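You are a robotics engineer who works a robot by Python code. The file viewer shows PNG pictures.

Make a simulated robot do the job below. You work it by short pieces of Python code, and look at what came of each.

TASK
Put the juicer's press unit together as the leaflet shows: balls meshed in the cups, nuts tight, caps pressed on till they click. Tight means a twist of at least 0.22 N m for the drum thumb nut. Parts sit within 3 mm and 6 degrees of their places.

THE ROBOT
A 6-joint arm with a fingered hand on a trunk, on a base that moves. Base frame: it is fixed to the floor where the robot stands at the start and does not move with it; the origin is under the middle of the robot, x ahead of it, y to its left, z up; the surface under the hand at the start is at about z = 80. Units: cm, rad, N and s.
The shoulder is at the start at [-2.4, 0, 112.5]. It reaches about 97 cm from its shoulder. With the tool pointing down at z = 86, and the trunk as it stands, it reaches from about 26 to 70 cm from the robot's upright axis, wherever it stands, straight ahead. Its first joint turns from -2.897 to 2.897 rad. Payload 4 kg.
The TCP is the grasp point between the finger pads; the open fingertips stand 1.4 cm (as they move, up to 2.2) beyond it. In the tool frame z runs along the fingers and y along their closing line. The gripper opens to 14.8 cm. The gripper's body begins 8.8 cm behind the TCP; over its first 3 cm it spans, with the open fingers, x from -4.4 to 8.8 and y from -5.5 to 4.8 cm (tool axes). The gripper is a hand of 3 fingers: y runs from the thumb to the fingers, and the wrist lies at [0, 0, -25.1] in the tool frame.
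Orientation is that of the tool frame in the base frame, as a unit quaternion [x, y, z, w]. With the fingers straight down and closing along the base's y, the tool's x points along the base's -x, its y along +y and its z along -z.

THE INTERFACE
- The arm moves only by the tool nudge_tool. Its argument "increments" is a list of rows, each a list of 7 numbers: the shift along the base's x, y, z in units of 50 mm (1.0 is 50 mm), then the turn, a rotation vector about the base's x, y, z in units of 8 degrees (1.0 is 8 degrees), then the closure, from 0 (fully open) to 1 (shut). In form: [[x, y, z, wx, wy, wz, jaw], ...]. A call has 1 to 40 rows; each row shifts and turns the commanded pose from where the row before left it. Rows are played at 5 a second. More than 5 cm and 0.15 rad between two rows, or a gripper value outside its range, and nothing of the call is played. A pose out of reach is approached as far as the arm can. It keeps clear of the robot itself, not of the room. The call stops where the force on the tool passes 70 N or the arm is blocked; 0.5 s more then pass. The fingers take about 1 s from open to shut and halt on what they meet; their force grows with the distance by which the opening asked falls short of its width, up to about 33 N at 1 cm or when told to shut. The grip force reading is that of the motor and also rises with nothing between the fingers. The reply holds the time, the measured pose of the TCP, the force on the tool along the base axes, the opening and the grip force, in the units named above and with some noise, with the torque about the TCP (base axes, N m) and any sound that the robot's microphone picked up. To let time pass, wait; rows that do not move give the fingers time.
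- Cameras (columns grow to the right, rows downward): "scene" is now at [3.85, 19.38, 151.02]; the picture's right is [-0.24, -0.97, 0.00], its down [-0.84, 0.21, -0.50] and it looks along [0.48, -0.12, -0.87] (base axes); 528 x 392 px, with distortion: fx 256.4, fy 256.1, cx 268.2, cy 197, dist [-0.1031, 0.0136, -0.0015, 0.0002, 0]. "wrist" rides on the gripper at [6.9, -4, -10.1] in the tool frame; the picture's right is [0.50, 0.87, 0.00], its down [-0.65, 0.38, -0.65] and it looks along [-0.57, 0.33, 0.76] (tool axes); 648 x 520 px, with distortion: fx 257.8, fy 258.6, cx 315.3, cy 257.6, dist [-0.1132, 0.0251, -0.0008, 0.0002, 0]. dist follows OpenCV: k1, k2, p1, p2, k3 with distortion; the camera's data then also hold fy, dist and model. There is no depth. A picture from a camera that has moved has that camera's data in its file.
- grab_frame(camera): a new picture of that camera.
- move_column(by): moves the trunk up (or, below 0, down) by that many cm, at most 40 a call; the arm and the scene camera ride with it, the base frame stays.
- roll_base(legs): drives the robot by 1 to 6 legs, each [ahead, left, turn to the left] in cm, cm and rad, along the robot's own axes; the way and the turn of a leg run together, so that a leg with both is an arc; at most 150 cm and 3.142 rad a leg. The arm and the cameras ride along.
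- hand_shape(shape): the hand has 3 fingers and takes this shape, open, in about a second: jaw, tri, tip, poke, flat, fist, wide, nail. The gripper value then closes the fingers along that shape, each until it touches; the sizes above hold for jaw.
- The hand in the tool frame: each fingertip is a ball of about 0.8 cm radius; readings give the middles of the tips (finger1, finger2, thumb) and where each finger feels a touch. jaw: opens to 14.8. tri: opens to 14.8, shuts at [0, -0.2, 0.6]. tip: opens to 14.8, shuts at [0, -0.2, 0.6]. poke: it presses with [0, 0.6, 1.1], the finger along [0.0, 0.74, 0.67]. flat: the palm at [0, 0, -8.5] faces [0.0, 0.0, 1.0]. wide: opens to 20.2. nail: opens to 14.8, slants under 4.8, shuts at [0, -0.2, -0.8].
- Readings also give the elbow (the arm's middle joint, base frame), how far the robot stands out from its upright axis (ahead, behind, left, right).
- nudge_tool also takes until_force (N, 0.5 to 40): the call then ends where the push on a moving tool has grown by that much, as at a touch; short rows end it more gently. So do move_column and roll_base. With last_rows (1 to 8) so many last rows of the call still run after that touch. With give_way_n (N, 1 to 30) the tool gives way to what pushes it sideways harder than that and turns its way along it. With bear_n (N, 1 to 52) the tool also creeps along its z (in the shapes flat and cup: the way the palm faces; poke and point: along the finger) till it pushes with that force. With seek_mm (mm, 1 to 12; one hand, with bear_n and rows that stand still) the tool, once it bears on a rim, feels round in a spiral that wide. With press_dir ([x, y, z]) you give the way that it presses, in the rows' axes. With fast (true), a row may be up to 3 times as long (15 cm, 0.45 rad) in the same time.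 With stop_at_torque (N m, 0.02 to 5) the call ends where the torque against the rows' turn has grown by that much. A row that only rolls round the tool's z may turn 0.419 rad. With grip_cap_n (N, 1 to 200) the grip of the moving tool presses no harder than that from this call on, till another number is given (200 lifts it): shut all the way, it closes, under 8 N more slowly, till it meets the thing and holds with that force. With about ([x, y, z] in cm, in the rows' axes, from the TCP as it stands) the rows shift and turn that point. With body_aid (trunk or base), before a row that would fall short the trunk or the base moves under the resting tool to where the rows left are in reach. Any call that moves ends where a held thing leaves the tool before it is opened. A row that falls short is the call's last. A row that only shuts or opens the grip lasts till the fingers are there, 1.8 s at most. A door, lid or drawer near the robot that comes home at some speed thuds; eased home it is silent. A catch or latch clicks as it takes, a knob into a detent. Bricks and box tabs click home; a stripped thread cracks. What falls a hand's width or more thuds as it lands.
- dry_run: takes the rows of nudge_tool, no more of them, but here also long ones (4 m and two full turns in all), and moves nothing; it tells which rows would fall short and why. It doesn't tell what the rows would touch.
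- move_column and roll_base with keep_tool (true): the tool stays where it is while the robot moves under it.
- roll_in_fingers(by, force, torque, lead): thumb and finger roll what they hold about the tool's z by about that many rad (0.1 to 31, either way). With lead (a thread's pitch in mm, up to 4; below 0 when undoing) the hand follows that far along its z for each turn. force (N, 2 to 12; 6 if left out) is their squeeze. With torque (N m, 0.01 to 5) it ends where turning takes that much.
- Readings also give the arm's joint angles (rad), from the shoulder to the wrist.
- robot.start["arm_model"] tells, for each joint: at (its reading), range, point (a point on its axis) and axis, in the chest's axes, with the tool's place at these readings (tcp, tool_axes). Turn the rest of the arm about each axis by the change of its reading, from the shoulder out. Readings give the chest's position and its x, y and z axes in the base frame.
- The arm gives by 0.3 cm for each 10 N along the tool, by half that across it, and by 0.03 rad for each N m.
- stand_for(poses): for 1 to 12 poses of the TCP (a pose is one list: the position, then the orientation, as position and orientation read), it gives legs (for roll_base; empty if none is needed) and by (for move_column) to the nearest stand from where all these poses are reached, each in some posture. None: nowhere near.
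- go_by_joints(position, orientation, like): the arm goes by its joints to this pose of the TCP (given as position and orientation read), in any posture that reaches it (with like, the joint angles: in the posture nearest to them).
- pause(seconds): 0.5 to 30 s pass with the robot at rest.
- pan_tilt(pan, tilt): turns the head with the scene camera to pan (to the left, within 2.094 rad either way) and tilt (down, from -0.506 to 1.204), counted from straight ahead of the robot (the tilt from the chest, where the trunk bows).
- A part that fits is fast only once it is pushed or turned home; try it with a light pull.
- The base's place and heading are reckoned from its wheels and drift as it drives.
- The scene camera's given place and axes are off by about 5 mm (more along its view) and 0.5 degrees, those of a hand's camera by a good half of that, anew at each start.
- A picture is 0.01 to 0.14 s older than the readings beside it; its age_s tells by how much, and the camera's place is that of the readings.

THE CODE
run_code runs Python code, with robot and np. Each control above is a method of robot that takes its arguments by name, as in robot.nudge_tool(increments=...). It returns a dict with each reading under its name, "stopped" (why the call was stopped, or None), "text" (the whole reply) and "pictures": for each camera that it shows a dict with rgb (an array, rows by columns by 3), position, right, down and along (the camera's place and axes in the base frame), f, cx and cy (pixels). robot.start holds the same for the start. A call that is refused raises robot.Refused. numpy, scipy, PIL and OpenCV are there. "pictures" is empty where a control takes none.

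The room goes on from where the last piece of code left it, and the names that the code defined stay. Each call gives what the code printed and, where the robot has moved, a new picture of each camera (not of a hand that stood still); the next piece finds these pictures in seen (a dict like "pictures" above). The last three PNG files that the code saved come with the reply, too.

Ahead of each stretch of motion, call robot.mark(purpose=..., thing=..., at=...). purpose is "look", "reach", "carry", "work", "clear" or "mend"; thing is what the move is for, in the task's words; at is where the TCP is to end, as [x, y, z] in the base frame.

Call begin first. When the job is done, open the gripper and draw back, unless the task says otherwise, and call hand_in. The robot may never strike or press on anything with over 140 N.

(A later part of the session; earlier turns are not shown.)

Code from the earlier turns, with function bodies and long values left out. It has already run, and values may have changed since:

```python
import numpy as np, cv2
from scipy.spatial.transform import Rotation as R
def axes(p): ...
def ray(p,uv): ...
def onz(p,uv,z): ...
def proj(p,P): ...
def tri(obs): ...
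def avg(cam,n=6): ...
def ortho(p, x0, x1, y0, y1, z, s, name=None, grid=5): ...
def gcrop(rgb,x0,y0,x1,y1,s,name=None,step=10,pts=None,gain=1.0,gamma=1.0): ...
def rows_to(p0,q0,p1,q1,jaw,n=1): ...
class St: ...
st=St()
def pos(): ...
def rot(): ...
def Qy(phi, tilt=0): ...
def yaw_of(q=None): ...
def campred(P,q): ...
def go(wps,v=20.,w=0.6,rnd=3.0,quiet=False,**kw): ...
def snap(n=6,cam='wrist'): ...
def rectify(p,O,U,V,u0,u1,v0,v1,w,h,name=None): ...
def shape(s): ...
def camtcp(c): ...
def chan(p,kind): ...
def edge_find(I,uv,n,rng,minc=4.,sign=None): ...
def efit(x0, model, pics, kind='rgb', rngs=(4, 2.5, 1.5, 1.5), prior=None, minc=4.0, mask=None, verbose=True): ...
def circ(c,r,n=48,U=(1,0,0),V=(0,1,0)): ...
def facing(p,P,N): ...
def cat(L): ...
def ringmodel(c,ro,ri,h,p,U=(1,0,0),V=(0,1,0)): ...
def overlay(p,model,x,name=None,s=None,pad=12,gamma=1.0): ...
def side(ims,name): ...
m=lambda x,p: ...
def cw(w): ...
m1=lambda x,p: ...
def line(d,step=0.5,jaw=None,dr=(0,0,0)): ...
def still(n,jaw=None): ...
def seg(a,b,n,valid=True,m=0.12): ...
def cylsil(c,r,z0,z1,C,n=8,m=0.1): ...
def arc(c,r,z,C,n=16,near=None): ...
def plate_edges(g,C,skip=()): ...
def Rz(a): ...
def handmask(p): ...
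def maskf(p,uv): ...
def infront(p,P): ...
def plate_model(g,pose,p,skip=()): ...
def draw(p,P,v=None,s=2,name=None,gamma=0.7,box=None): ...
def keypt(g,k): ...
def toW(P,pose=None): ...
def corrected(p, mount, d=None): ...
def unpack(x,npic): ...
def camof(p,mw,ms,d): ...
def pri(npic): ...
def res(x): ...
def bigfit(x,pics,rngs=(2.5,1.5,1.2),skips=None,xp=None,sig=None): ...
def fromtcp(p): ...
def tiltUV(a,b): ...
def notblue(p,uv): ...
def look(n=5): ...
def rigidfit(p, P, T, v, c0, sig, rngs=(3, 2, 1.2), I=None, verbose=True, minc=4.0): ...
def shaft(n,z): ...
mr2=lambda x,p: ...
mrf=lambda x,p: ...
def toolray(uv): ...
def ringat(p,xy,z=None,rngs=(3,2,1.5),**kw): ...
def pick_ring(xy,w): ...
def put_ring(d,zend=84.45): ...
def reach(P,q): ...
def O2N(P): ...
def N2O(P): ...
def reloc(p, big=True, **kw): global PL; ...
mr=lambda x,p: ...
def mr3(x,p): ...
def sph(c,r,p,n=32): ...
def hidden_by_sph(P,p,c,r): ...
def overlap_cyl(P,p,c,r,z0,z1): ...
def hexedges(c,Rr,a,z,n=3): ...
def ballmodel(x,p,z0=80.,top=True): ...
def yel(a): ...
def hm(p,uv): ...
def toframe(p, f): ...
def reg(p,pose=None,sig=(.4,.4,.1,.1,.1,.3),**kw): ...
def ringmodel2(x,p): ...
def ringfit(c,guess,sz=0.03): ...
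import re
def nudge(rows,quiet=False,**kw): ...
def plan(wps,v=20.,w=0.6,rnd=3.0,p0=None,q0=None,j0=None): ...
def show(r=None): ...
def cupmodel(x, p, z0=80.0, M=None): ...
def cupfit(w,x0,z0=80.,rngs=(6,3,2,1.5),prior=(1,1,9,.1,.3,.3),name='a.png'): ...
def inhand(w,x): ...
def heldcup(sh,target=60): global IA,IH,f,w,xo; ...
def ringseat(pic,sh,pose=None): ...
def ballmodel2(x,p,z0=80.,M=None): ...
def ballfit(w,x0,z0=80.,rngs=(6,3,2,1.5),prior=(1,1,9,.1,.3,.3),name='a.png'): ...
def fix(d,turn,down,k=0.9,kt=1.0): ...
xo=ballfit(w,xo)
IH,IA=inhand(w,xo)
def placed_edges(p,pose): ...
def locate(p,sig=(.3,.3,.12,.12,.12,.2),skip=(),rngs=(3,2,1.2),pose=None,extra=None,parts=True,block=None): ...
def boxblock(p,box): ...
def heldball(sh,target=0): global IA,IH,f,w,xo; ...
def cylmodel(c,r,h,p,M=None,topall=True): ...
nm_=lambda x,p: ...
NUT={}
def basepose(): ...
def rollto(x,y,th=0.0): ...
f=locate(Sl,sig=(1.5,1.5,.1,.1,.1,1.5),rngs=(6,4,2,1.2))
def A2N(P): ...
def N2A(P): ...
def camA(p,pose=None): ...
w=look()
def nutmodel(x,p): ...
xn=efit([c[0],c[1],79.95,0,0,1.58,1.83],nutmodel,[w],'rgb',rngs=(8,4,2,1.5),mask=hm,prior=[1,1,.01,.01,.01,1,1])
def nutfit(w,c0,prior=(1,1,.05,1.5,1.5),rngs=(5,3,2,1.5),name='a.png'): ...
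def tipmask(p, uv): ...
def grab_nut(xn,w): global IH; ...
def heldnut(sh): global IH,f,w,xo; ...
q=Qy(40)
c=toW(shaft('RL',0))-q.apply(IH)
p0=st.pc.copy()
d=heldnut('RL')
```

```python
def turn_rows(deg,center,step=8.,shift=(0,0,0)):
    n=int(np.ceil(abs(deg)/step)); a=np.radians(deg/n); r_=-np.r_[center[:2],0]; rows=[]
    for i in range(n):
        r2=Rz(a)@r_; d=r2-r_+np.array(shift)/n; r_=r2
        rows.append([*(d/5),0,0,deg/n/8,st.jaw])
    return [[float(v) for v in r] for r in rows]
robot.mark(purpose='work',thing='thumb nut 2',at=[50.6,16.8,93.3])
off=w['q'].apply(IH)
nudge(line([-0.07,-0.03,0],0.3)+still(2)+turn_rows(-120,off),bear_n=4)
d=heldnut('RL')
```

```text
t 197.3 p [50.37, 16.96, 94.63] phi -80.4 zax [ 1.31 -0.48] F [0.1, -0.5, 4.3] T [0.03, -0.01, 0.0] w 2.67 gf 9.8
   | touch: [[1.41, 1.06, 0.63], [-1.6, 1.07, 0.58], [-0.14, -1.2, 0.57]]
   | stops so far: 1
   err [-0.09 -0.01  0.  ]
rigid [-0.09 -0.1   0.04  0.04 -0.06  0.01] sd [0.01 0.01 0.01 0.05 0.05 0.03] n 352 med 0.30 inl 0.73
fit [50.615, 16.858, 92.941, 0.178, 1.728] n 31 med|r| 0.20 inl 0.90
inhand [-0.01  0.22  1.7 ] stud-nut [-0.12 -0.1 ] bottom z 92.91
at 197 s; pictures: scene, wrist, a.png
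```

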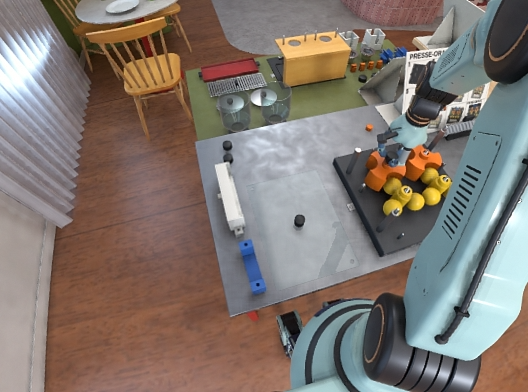

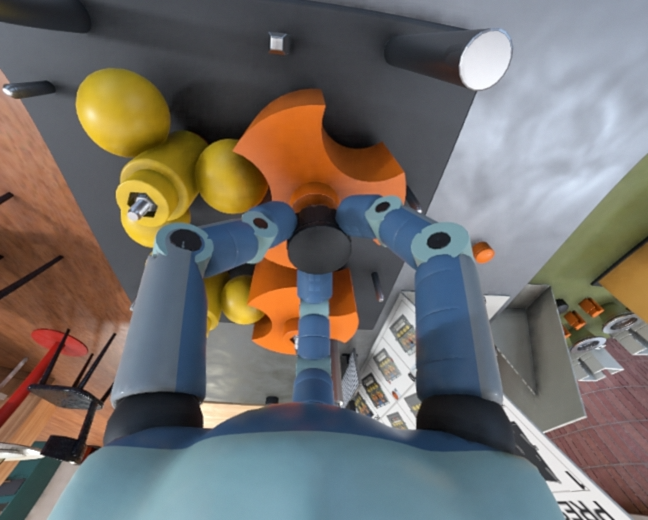

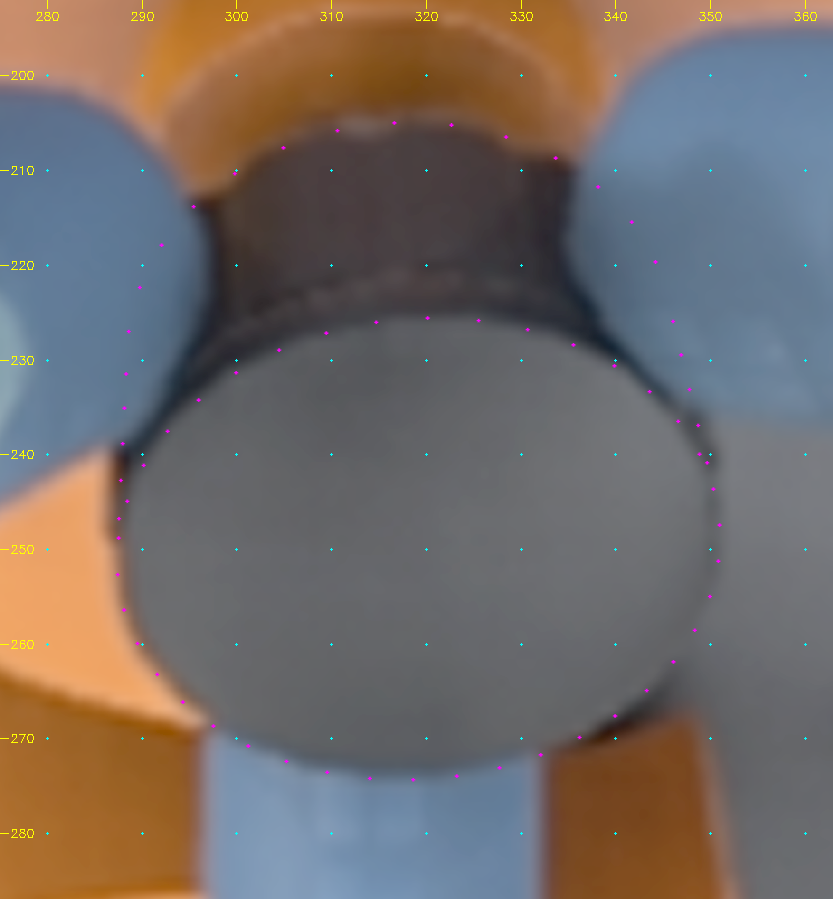

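```python
nudge(line([0,0,0.45],0.1)+still(3),until_force=8)
d=heldnut('RL')
```

```text
t 199.0 p [50.4, 17.05, 94.78] phi -80.4 zax [ 1.22 -0.55] F [-0.3, -0.2, -0.1] T [0.0, 0.05, 0.0] w 2.83 gf 10.0
   | mean force: [0.23, -0.31, -0.2]
   | touch: [[1.44, 0.99, 0.54], [-1.53, 1.05, 0.58], [-0.12, -1.31, 0.48]]
   | stops so far: 1
   err [-0.06  0.08 -0.3 ]
rigid [-0.07 -0.01 -0.1   0.02 -0.02 -0.1 ] sd [0.01 0.01 0.01 0.05 0.05 0.03] n 363 med 0.35 inl 0.72
fit [50.591, 16.976, 93.091, 0.237, 2.276] n 31 med|r| 0.24 inl 0.87
inhand [-0.    0.17  1.69] stud-nut [-0.08 -0.14] bottom z 93.20
at 199 s; pictures: scene, wrist, a.png
```

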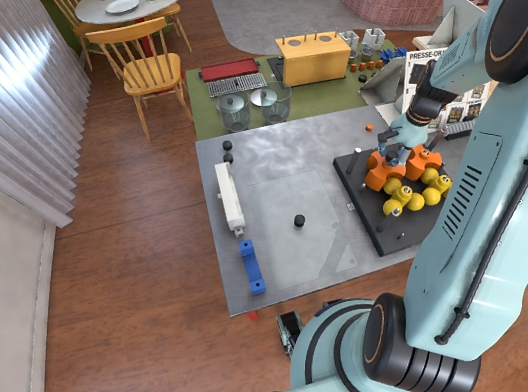

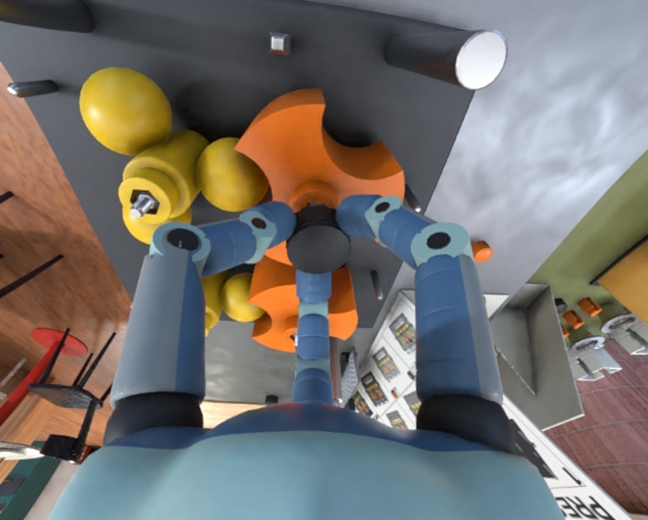

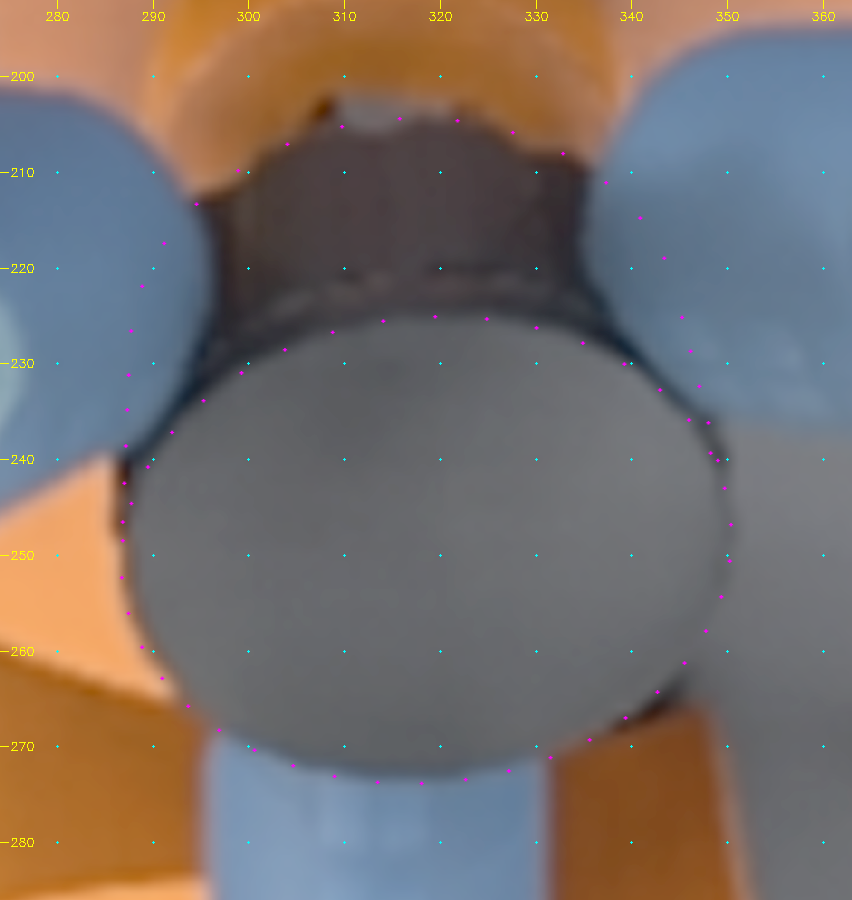

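```python
robot.mark(purpose='mend',thing='thumb nut 2',at=[50.5,16.8,94.2])
nudge(fix([-0.1,-0.14],0,0.0,1.0,0.5)+still(1),quiet=True)
d=heldnut('RL')
nudge(fix(d,0,0.1,0.7,0)+line([0,0,-1.5],0.15),until_force=4)
d=heldnut('RL')
```

```text
rigid [-0.22  0.03 -0.03 -0.09 -0.15 -0.13] sd [0.01 0.01 0.01 0.05 0.05 0.03] n 367 med 0.33 inl 0.72
fit [50.355, 16.866, 93.155, -0.008, 1.495] n 30 med|r| 0.20 inl 0.80
inhand [0.01 0.16 1.68] stud-nut [0.02 0.01] bottom z 93.19
t 201.0 p [50.34, 16.81, 94.68] phi -80.4 zax [ 2.08 -0.79] F [-0.3, -0.2, 0.9] T [-0.02, 0.05, -0.01] w 2.68 gf 9.9
   | touch: [[1.47, 0.99, 0.64], [-1.55, 0.97, 0.61], [-0.12, -1.28, 0.56]]
   | stops so far: 1
   | stopped in row 5: the force on the tool changed by as much as was asked; the commanded pose now lies on the row's line, as far along as the tool got
   err [-0.   -0.03  0.  ]
rigid [-0.06 -0.14  0.05 -0.02  0.05 -0.09] sd [0.01 0.01 0.01 0.05 0.05 0.03] n 368 med 0.34 inl 0.71
fit [50.57, 16.724, 93.009, -0.019, -0.421] n 29 med|r| 0.28 inl 0.86
inhand [-0.    0.18  1.68] stud-nut [-0.04 -0.01] bottom z 92.95
at 201 s; pictures: scene, wrist, a.png
```

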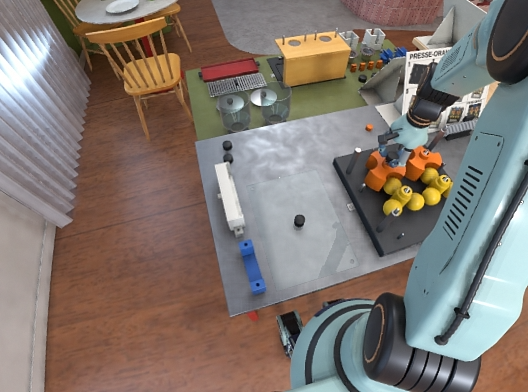

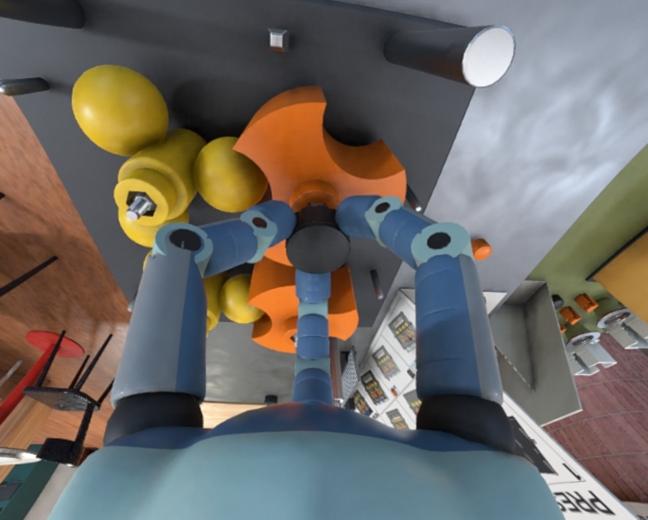

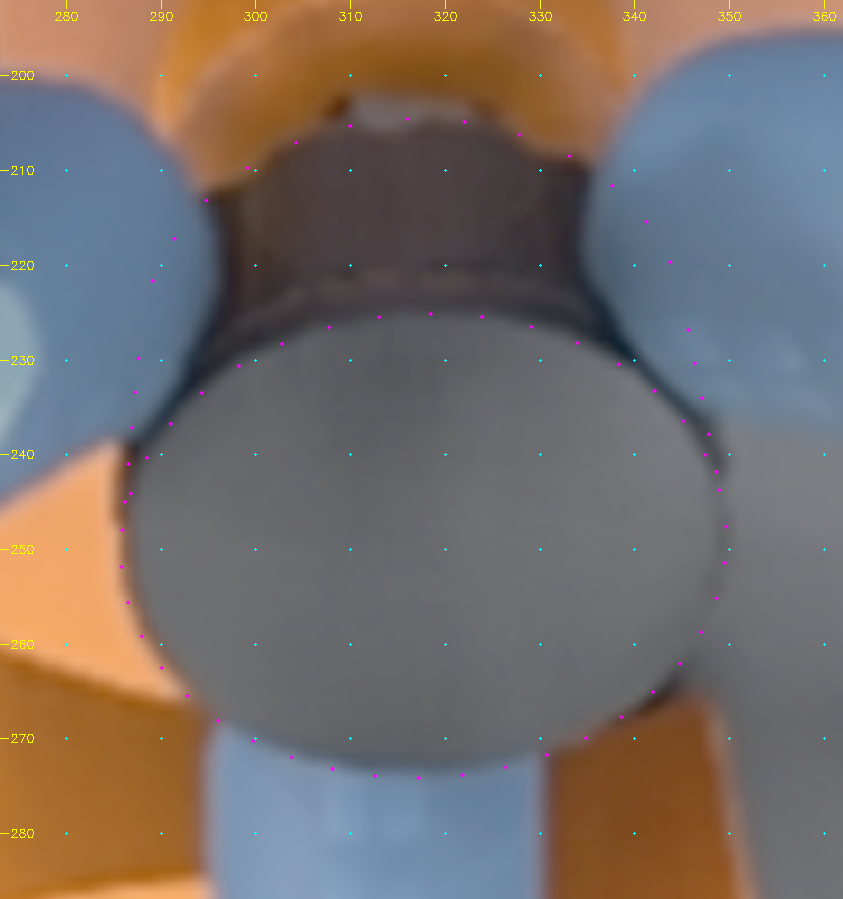

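```python
robot.mark(purpose='work',thing='thumb nut 2',at=[50.4,16.8,93.3])
print(st.r['text'])
off=w['q'].apply(IH)
nudge(still(2)+turn_rows(-168,off),bear_n=6,press_dir=[0,0,-1])
print(st.r['text'])
d=heldnut('RL')
```

```text
time_s: 201.0
position: [50.34, 16.81, 94.68]
orientation: [0.821, 0.571, 0.011, 0.016]
contact_force: [-0.3, -0.2, 0.9]
wrist_torque: [-0.02, 0.05, -0.01]
grip_width: 2.68
grip_force: 9.9
shape: tip
fingertips: [[1.79, 1.09, 0.61], [-2.1, 1.21, 0.6], [0.02, -1.92, 0.63]]
touch: [[1.47, 0.99, 0.64], [-1.55, 0.97, 0.61], [-0.12, -1.28, 0.56]]
joint angles: [0.576, 0.422, 0.0, 1.873, 0.126, 0.698, -0.298]
elbow: [28.45, 32.47, 142.48]
joints allow a turn about the tool's z of: [3.316, -2.618]
trunk travel left (down, up): [-27.5, 4.2]
robot x, y, heading: [10.6, 42.55, 0.016]
stands out: [44.8, 27.8, 34.7, 32.6]
chest position: [5.11, 42.37, 112.93]
chest axes: [[0.9911, 0.014, -0.1322], [-0.0142, 0.9999, -0.0001], [0.1322, 0.002, 0.9912]]
head pan, tilt: [-0.239, 1.051]
stops so far: 1
stopped in row 5: the force on the tool changed by as much as was asked; the commanded pose now lies on the row's line, as far along as the tool got
t 206.1 p [50.76, 16.7, 94.07] phi 111.4 zax [-1.95 -0.02] F [0.8, -0.9, -0.2] T [-0.03, -0.05, 0.03] w 2.89 gf 9.8
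   | touch: [[1.33, 1.0, 0.62], [-1.59, 1.03, 0.48], [-0.01, -1.26, 0.55]]
   | stops so far: 1
   err [-0.05 -0.02  0.  ]
time_s: 206.1
position: [50.76, 16.7, 94.07]
orientation: [-0.652, 0.758, 0.011, -0.013]
contact_force: [0.8, -0.9, -0.2]
wrist_torque: [-0.03, -0.05, 0.03]
grip_width: 2.89
grip_force: 9.8
shape: tip
fingertips: [[1.79, 1.09, 0.61], [-2.1, 1.21, 0.6], [0.01, -1.93, 0.48]]
touch: [[1.33, 1.0, 0.62], [-1.59, 1.03, 0.48], [-0.01, -1.26, 0.55]]
joint angles: [0.559, 0.475, 0.0, 1.792, 0.072, 0.794, 2.697]
elbow: [29.78, 31.75, 141.46]
joints allow a turn about the tool's z of: [0.175, -5.585]
trunk travel left (down, up): [-27.5, 4.2]
robot x, y, heading: [10.6, 42.55, 0.016]
stands out: [46.8, 27.8, 34.7, 36.3]
chest position: [5.15, 42.34, 112.93]
chest axes: [[0.9911, 0.0141, -0.1325], [-0.0142, 0.9999, 0.0002], [0.1324, 0.0017, 0.9912]]
head pan, tilt: [-0.239, 1.051]
stops so far: 1
rigid [-0.01  0.02 -0.04 -0.01 -0.21 -0.48] sd [0.01 0.01 0.01 0.07 0.05 0.04] n 247 med 0.31 inl 0.76
fit [50.62, 16.763, 92.431, -1.849, -4.74] n 32 med|r| 0.15 inl 0.88
inhand [-0.05  0.09  1.64] stud-nut [-0.04  0.11] bottom z 92.48
at 206 s; pictures: scene, wrist, a.png
```

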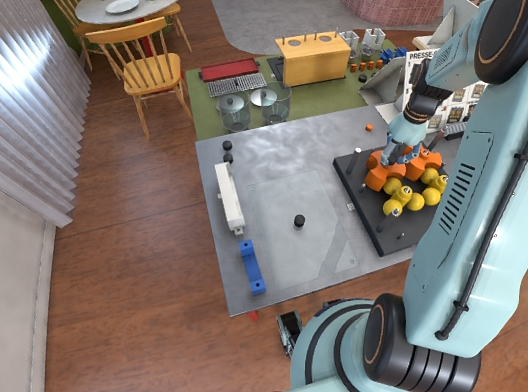

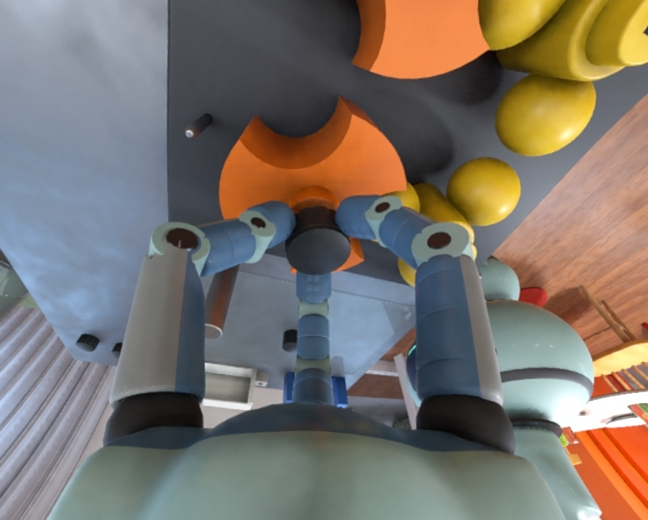

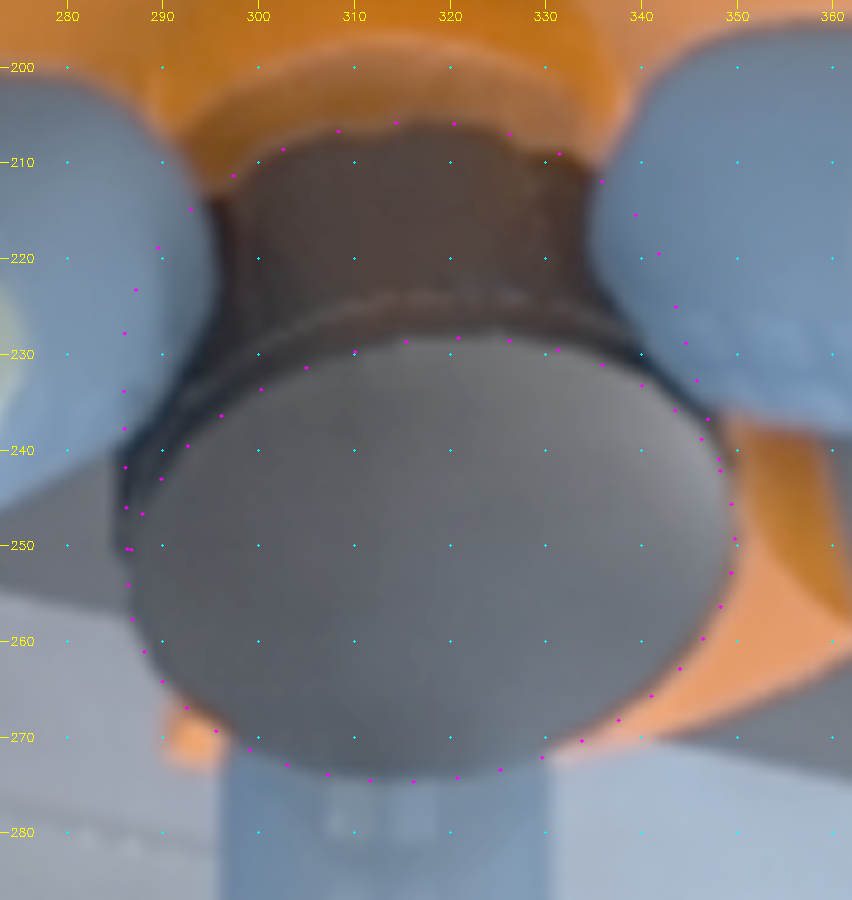

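```python
nudge(fix([0,0.05],0,0.0,1.0,0.6)+still(6),bear_n=4,press_dir=[0,0,-1])
d=heldnut('RL')
```

```text
t 207.9 p [50.85, 16.67, 93.81] phi 111.9 zax [-5.2   0.94] F [1.7, -3.3, 5.3] T [-0.05, 0.02, 0.0] w 2.8 gf 10.6
   | mean force: [1.88, -2.72, 2.48]
   | touch: [[1.47, 1.05, 0.62], [-1.64, 0.96, 0.54], [-0.04, -1.45, 0.65]]
   | stops so far: 1
   err [-0.04 -0.07  0.  ]
rigid [-0.01  0.03  0.07 -0.08  0.01  0.06] sd [0.01 0.01 0.01 0.07 0.04 0.04] n 239 med 0.27 inl 0.77
fit [50.656, 16.661, 92.24, -0.39, 0.668] n 33 med|r| 0.14 inl 0.88
inhand [0.04 0.05 1.58] stud-nut [-0.09  0.21] bottom z 92.15
at 208 s; pictures: scene, wrist, a.png
```

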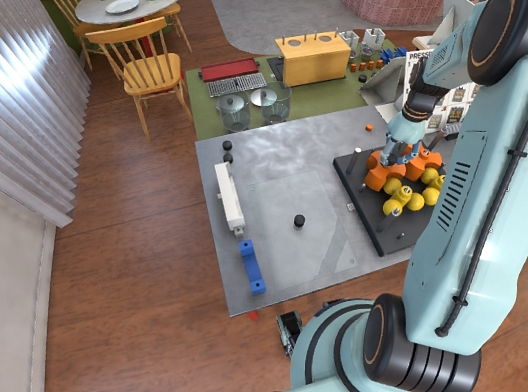

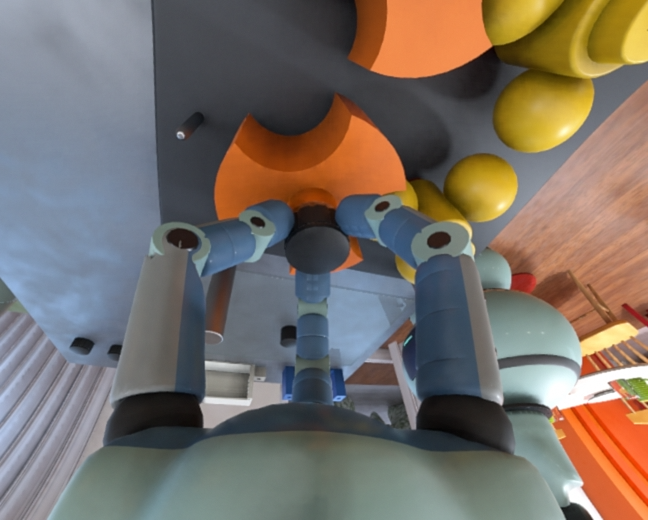

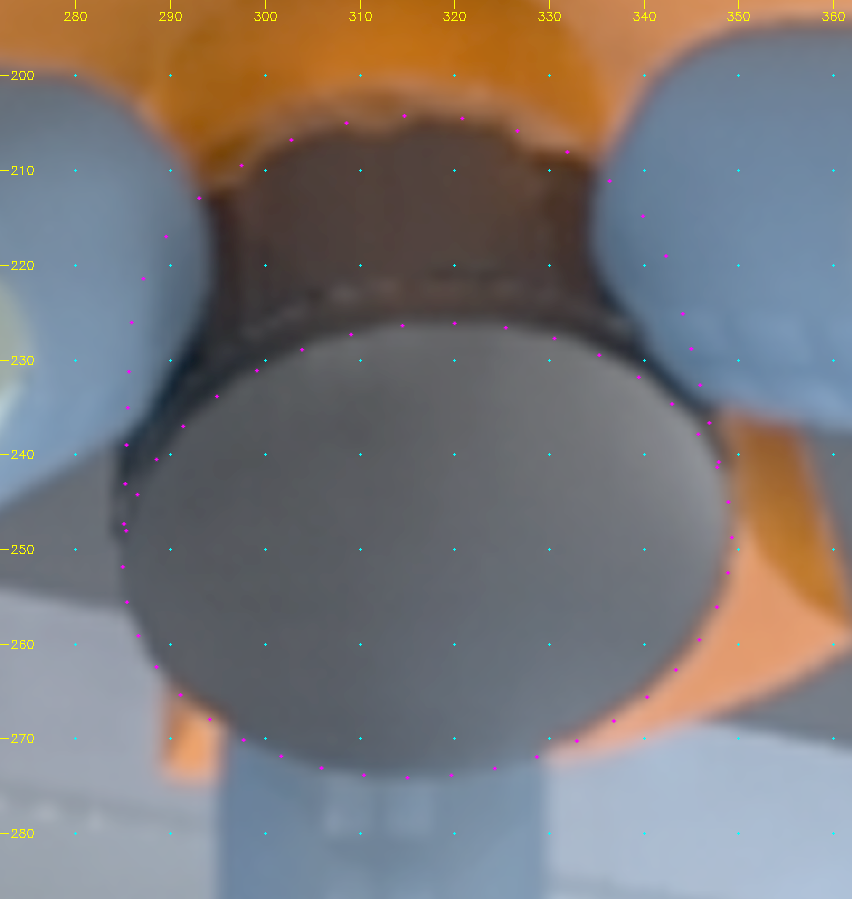

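```python
s_=f(shaft('RL',92.0)); print(s_,w['tcp'],st.pc)
def roll_rows(deg,jaw=None,step=22.):
    n=int(np.ceil(abs(deg)/step))+1; wt=np.r_[0.5,np.ones(n-2),0.5] if n>2 else np.ones(n); wt=wt/wt.sum()
    return [[0,0,0,0,0,float(deg*a/8),float(st.jaw if jaw is None else jaw)] for a in wt]
tgt=st.pc+np.r_[(s_-w['tcp'])[:2],-0.15]
phi=yaw_of(st.qc)
rows=still(2,cw(4.3))+plan([(tgt,Qy(phi+4))],v=5,w=0.4,j0=cw(4.3))+roll_rows(20-(phi+4-360),cw(4.3))
print(robot.dry_run(increments=rows)['text'])
nudge(rows)
w=look(); f=locate(w,block=boxblock(w,(270,185,355,275))); s_=f(shaft('RL',91.9)); print(s_-w['tcp'])
xn=efit([s_[0],s_[1],s_[2],0,0,1.58,1.83],nutmodel,[w],'rgb',rngs=(5,3,2,1.5),mask=tipmask,prior=[.02,.02,1,1,1,1,.02]); overlay(w,nutmodel,xn,'a.png',gamma=0.6); print('nut bottom',xn[2]-(f([0,0,88.])[2]-88))
```

```text
[50.57 16.87 92.07] [50.85 16.67 93.81] [50.89 16.74 93.81]
every row is in reach
fingertips at the last pose, as now bent (base frame): [[48.8, 18.4, 92.8], [52.8, 17.7, 92.8], [50.2, 15.0, 92.9]]
t 213.4 p [50.63, 16.83, 93.38] phi 19.8 zax [-0.22  0.13] F [0.2, -0.4, -0.3] T [0.03, 0.0, 0.01] w 4.56 gf 0.0
   | stops so far: 1
   err [ 0.02 -0.11 -0.28]
rigid [ 0.11 -0.14 -0.14 -0.08  0.13  0.23] sd [0.01 0.01 0.01 0.06 0.07 0.03] n 310 med 0.32 inl 0.68
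[ 0.06 -0.12 -1.62]
fit [50.696, 16.703, 91.741, -0.536, 1.777, 1.665, 1.823] n 60 med|r| 0.23 inl 0.73
nut bottom 91.85872735866478
at 213 s; pictures: scene, wrist, a.png
```

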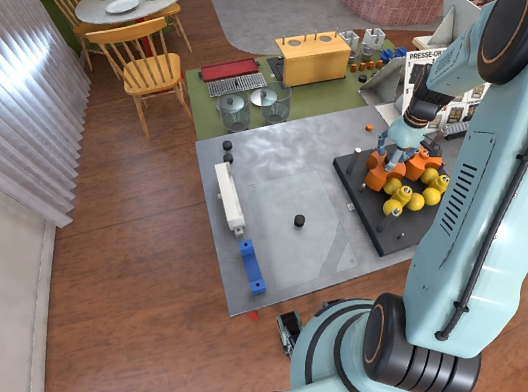

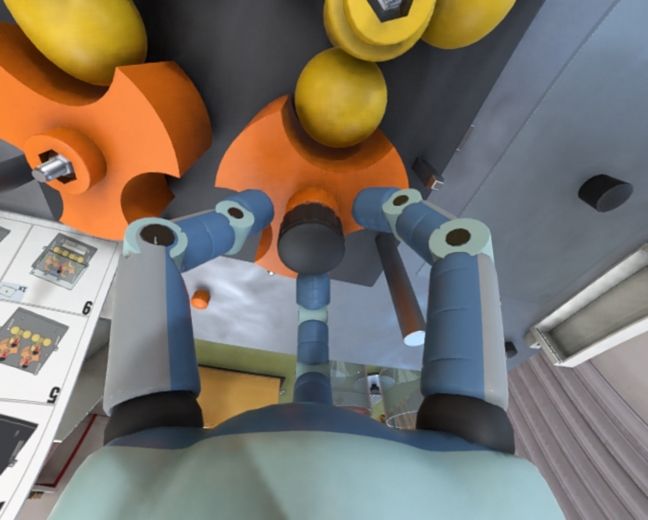

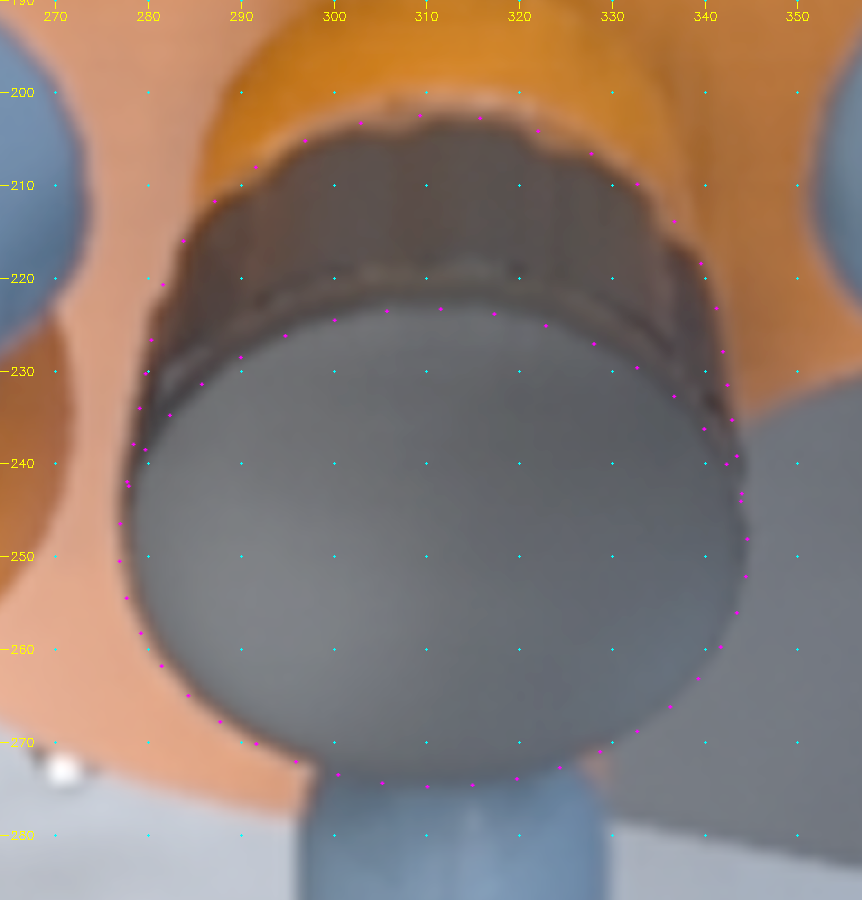

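```python
def roll(**kw):
    st.r=robot.roll_in_fingers(**kw); show(); print('   tips',st.r['fingertips'],'joints',st.r['joint angles'])
    st.pc[2]=pos()[2]+0.1
    if (rot()*st.qc.inv()).magnitude()>np.radians(1.2): st.qc=rot()
    st.jaw=cw(st.r['grip_width']-0.25)
def nutz(sh):
    global w,f,xn
    w=look(); f=locate(w,block=boxblock(w,(270,185,355,275))); s_=f(shaft(sh,91.7)); print('stud-tcp',s_-w['tcp'])
    xn=efit([s_[0],s_[1],s_[2],0,0,1.65,1.83],nutmodel,[w],'rgb',rngs=(6,4,2,1.5),mask=tipmask,prior=[.02,.02,1,1,1,.02,.02]); overlay(w,nutmodel,xn,'a.png',gamma=0.6); print('nut bottom %.2f'%(xn[2]-(f([0,0,88.])[2]-88)))
roll(by=25,force=8,torque=0.28,lead=1.25)
nutz('RL')
```

```text
t 275.1 p [50.73, 16.91, 92.72] phi 119.5 zax [-0.08  0.73] F [0.2, -0.4, 0.6] T [0.0, 0.0, 0.0] w 4.03 gf 0.1
   | mean force: [0.18, -0.26, 0.05]
   | stops so far: 1
   | fingers rolled: 20.246
   | strokes: 7
   tips [[2.5, 1.39, 0.59], [-2.51, 1.4, 0.53], [0.08, -2.89, 0.66]] joints [0.572, 0.485, 0.0, 1.826, 0.126, 0.733, 2.505]
rigid [ 0.13  0.14 -0.06 -0.04 -0.08  0.14] sd [0.01 0.01 0.01 0.07 0.04 0.04] n 248 med 0.28 inl 0.73
stud-tcp [-0.02  0.07 -1.08]
fit [50.704, 16.98, 91.409, -1.63, -0.099, 1.653, 1.821] n 59 med|r| 0.20 inl 0.85
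nut bottom 91.47
at 275 s; pictures: scene, wrist, a.png
```

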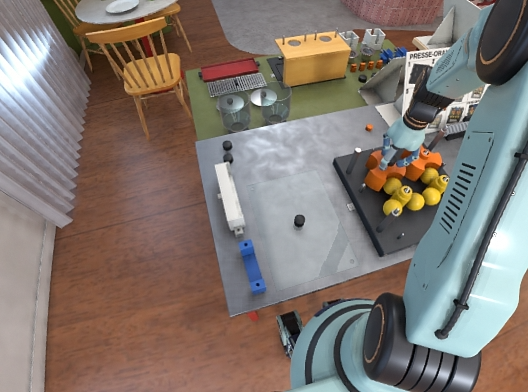

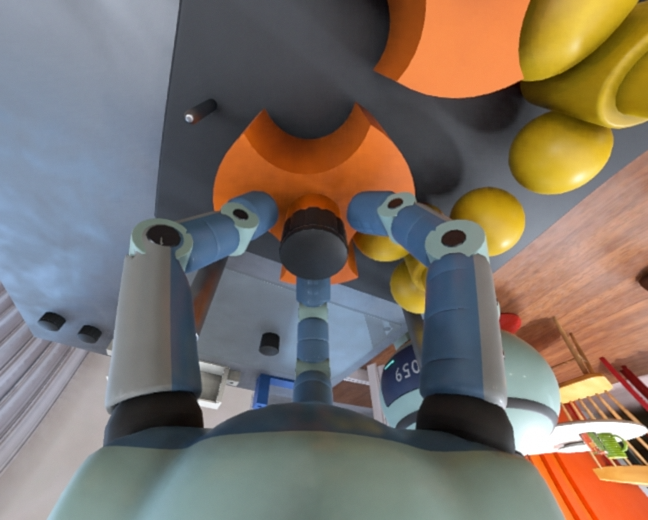

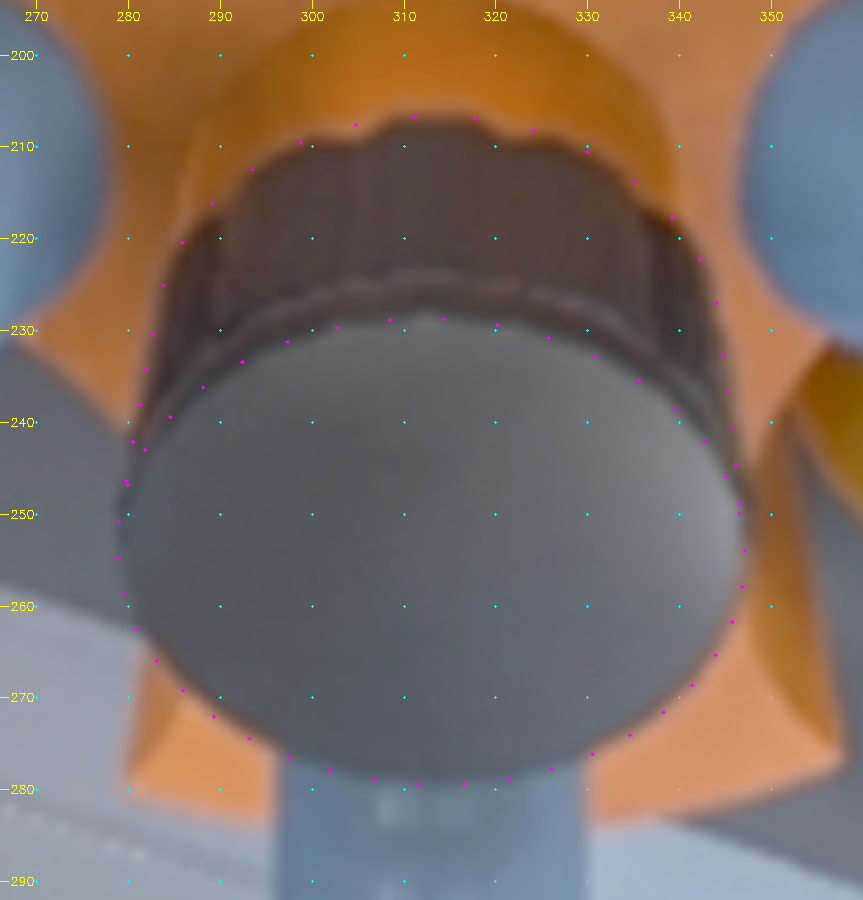

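```python
print(st.r['text'])
st.pc=pos()+[0,0,0.05]; st.qc=rot()
tgt=st.pc+[-0.02,0.05,0.3]; phi=yaw_of(st.qc)
rows=plan([(tgt,Qy(phi+4),cw(4.3))],v=5,w=0.4)+roll_rows(30-(phi+4-360),cw(4.3))
nudge(rows,quiet=True)
nudge(still(4,1.0),grip_cap_n=25)
nudge([[0,0,0,0,0,-3/8,1.0]]*40,stop_at_torque=0.27)
print(st.r['text'])
```

```text
time_s: 275.1
position: [50.73, 16.91, 92.72]
orientation: [-0.704, 0.71, 0.005, 0.004]
contact_force: [0.2, -0.4, 0.6]
mean force: [0.18, -0.26, 0.05]
wrist_torque: [0.0, 0.0, 0.0]
grip_width: 4.03
grip_force: 0.1
shape: tip
fingertips: [[2.5, 1.39, 0.59], [-2.51, 1.4, 0.53], [0.08, -2.89, 0.66]]
joint angles: [0.572, 0.485, 0.0, 1.826, 0.126, 0.733, 2.505]
elbow: [29.72, 31.32, 141.24]
trunk travel left (down, up): [-27.5, 4.2]
robot x, y, heading: [10.6, 42.55, 0.016]
stands out: [46.7, 27.8, 34.7, 35.9]
chest position: [5.12, 42.37, 112.93]
chest axes: [[0.9911, 0.0141, -0.1322], [-0.0142, 0.9999, 0.0], [0.1322, 0.0019, 0.9912]]
head pan, tilt: [-0.239, 1.051]
stops so far: 1
fingers rolled: 20.246
strokes: 7
t 279.9 p [50.7, 16.91, 93.11] phi 29.7 zax [0.11 0.11] F [0.6, -0.4, -0.7] T [0.0, -0.04, 0.01] w 2.81 gf 17.6
   | mean force: [0.42, 0.04, 0.42]
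   | touch: [[1.5, 0.88, 0.57], [-1.43, 0.8, 0.59], [0.0, -1.57, 0.56]]
   | stops so far: 1
   err [-0.01 -0.05  0.04]
t 288.4 p [50.65, 16.92, 93.12] phi -90.2 zax [0.1  0.06] F [-0.4, -2.5, -0.8] T [-0.04, 0.05, 0.03] w 2.75 gf 24.9
   | touch: [[1.35, 0.79, 0.52], [-1.45, 0.8, 0.56], [-0.03, -1.62, 0.55]]
   | stops so far: 1
   err [-0.06 -0.04  0.05]
time_s: 288.4
position: [50.65, 16.92, 93.12]
orientation: [0.867, 0.499, 0.001, 0.0]
contact_force: [-0.4, -2.5, -0.8]
wrist_torque: [-0.04, 0.05, 0.03]
grip_width: 2.75
grip_force: 24.9
shape: tip
fingertips: [[1.78, 1.08, 0.45], [-1.92, 0.99, 0.64], [-0.01, -2.15, 0.58]]
touch: [[1.35, 0.79, 0.52], [-1.45, 0.8, 0.56], [-0.03, -1.62, 0.55]]
joint angles: [0.569, 0.475, 0.0, 1.834, 0.11, 0.723, -0.105]
elbow: [29.55, 31.82, 141.67]
joints allow a turn about the tool's z of: [2.967, -2.793]
trunk travel left (down, up): [-27.5, 4.2]
robot x, y, heading: [10.6, 42.55, 0.016]
stands out: [45.7, 27.8, 34.6, 32.3]
chest position: [5.13, 42.33, 112.93]
chest axes: [[0.9911, 0.014, -0.1323], [-0.0141, 0.9999, 0.0003], [0.1322, 0.0015, 0.9912]]
head pan, tilt: [-0.239, 1.051]
stops so far: 1
at 288 s; pictures: scene, wrist
```

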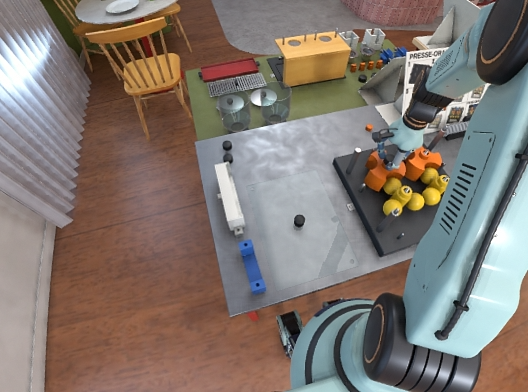

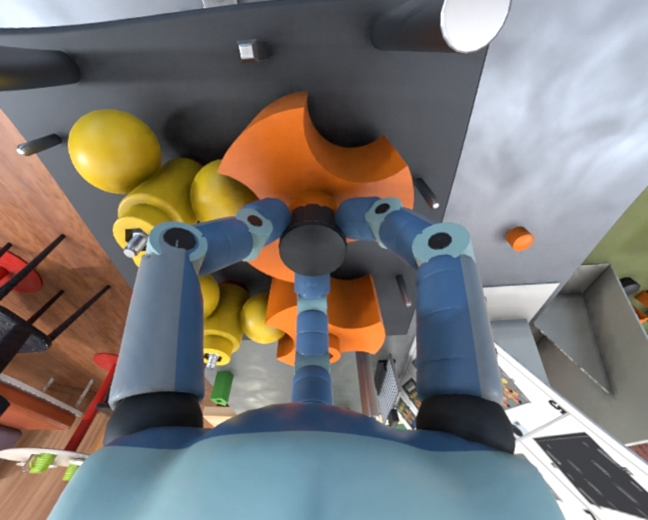

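```python
nutz('RL')
nudge([[0,0,0,0,0,-5/8,1.0]]*32,stop_at_torque=0.27)
nutz('RL')
```

```text
rigid [ 0.02  0.06  0.12  0.04 -0.06 -0.12] sd [0.01 0.01 0.01 0.04 0.05 0.03] n 386 med 0.37 inl 0.70
stud-tcp [-0.05 -0.01 -1.3 ]
fit [50.603, 16.905, 91.59, 0.975, -0.451, 1.646, 1.831] n 31 med|r| 0.12 inl 0.94
nut bottom 91.48
t 295.3 p [50.75, 16.87, 93.07] phi 109.9 zax [-0.19 -0.31] F [0.5, 2.0, -0.6] T [0.08, 0.32, 0.04] w 2.59 gf 25.0
   | touch: [[1.53, 0.89, 0.72], [-1.42, 0.91, 0.5], [-0.08, -1.55, 0.38]]
   | stops so far: 1
   err [ 0.04 -0.09  0.  ]
rigid [ 0.12  0.06 -0.07 -0.05 -0.01 -0.16] sd [0.01 0.01 0.01 0.07 0.04 0.04] n 207 med 0.22 inl 0.80
stud-tcp [-0.05  0.03 -1.44]
fit [50.703, 16.906, 91.32, -1.119, -0.097, 1.639, 1.832] n 23 med|r| 0.12 inl 0.96
nut bottom 91.39
at 295 s; pictures: scene, wrist, a.png
```

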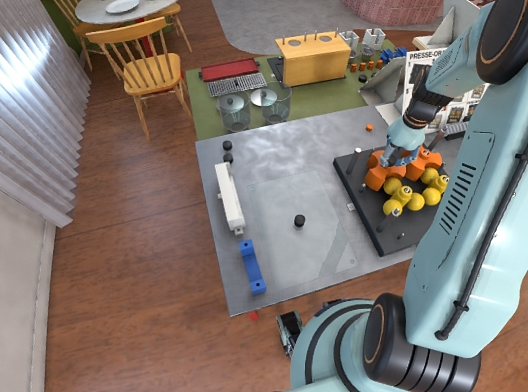

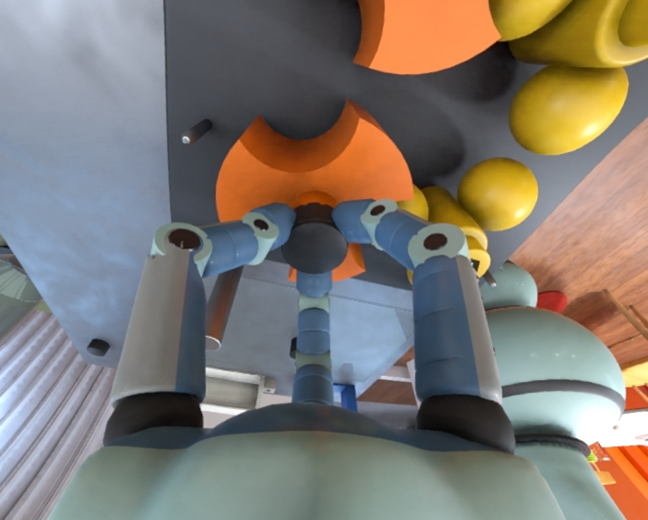

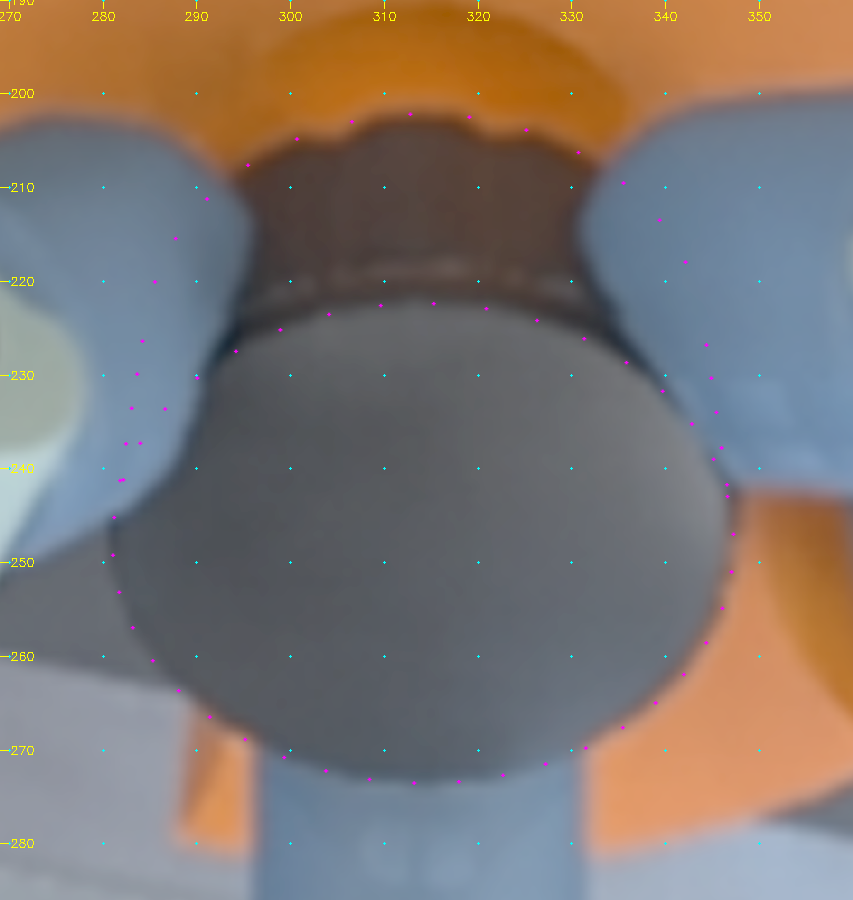

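```python
def jaw_room():
    m=re.search(r"tool's z of: \[([-\d.]+), ([-\d.]+)\]",st.r['text']); return (float(m.group(1)),float(m.group(2))) if m else None
def regrip(back,dz=0.,dxy=(0,0),cap=15):
    rows=still(1,cw(4.2))+line([dxy[0],dxy[1],dz],0.5,jaw=cw(4.2))+roll_rows(back,cw(4.2))+still(3,1.0)
    return nudge(rows,quiet=True,grip_cap_n=cap)
def screw(deg,step,tq=0.27):
    n=int(np.ceil(deg/step)); ph=yaw_of()
    r=nudge([[0,0,-0.125*deg/360/n/5,0,0,-deg/n/8,1.0]]*n,stop_at_torque=tq)
    t=(ph-yaw_of())%360; print('   turned %.0f'%t); st.turned+=t; return r
st.turned=np.degrees(20.246)+280
print(st.r['joint angles'])
regrip(300,dz=-0.08); show()
screw(240,6)
```

```text
[0.565, 0.475, 0.0, 1.831, 0.099, 0.728, 2.697]
t 301.2 p [50.62, 16.65, 93.07] phi 49.7 zax [ 0.02 -0.11] F [1.0, -1.4, 0.1] T [0.0, 0.0, 0.02] w 2.77 gf 15.1
   | mean force: [0.38, -1.49, 0.41]
   | touch: [[1.45, 0.93, 0.52], [-1.41, 0.76, 0.52], [0.03, -1.65, 0.56]]
   | stops so far: 1
t 304.2 p [50.61, 16.62, 93.06] phi 11.8 zax [0. 0.] F [-0.8, -0.4, 0.9] T [-0.03, -0.01, 0.18] w 2.77 gf 15.5
   | touch: [[1.44, 0.89, 0.47], [-1.4, 0.83, 0.57], [0.05, -1.55, 0.6]]
   | stops so far: 1
   | stopped in row 7: the torque grew by the amount asked; the commanded pose is now the measured one
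   err [-0.1  -0.34  0.  ]
   turned 38
at 304 s; pictures: scene, wrist
```

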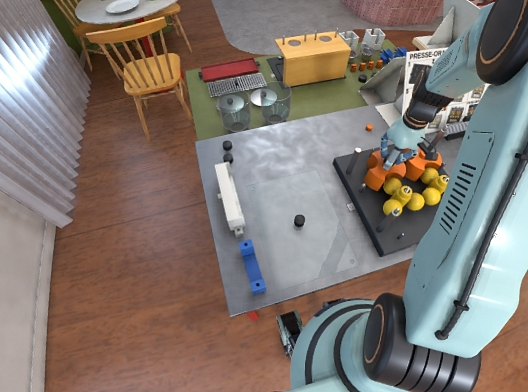

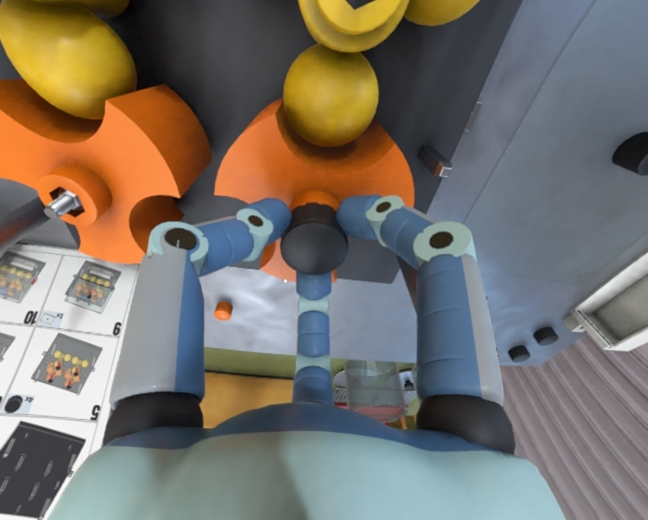

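```python
st.pc=pos(); st.qc=rot()
nudge([[0,0,0,0,0,-1.25/8,1.0]]*4+still(2))
```

```text
t 305.5 p [50.61, 16.64, 93.05] phi 7.0 zax [ 0.07 -0.25] F [0.8, -3.1, -0.7] T [0.0, -0.04, 0.28] w 2.77 gf 15.7
   | mean force: [1.25, -2.2, 0.03]
   | touch: [[1.45, 0.97, 0.51], [-1.39, 0.77, 0.43], [0.11, -1.58, 0.53]]
   | stops so far: 1
   err [ 0.    0.02 -0.01]
at 306 s; pictures: scene, wrist
```

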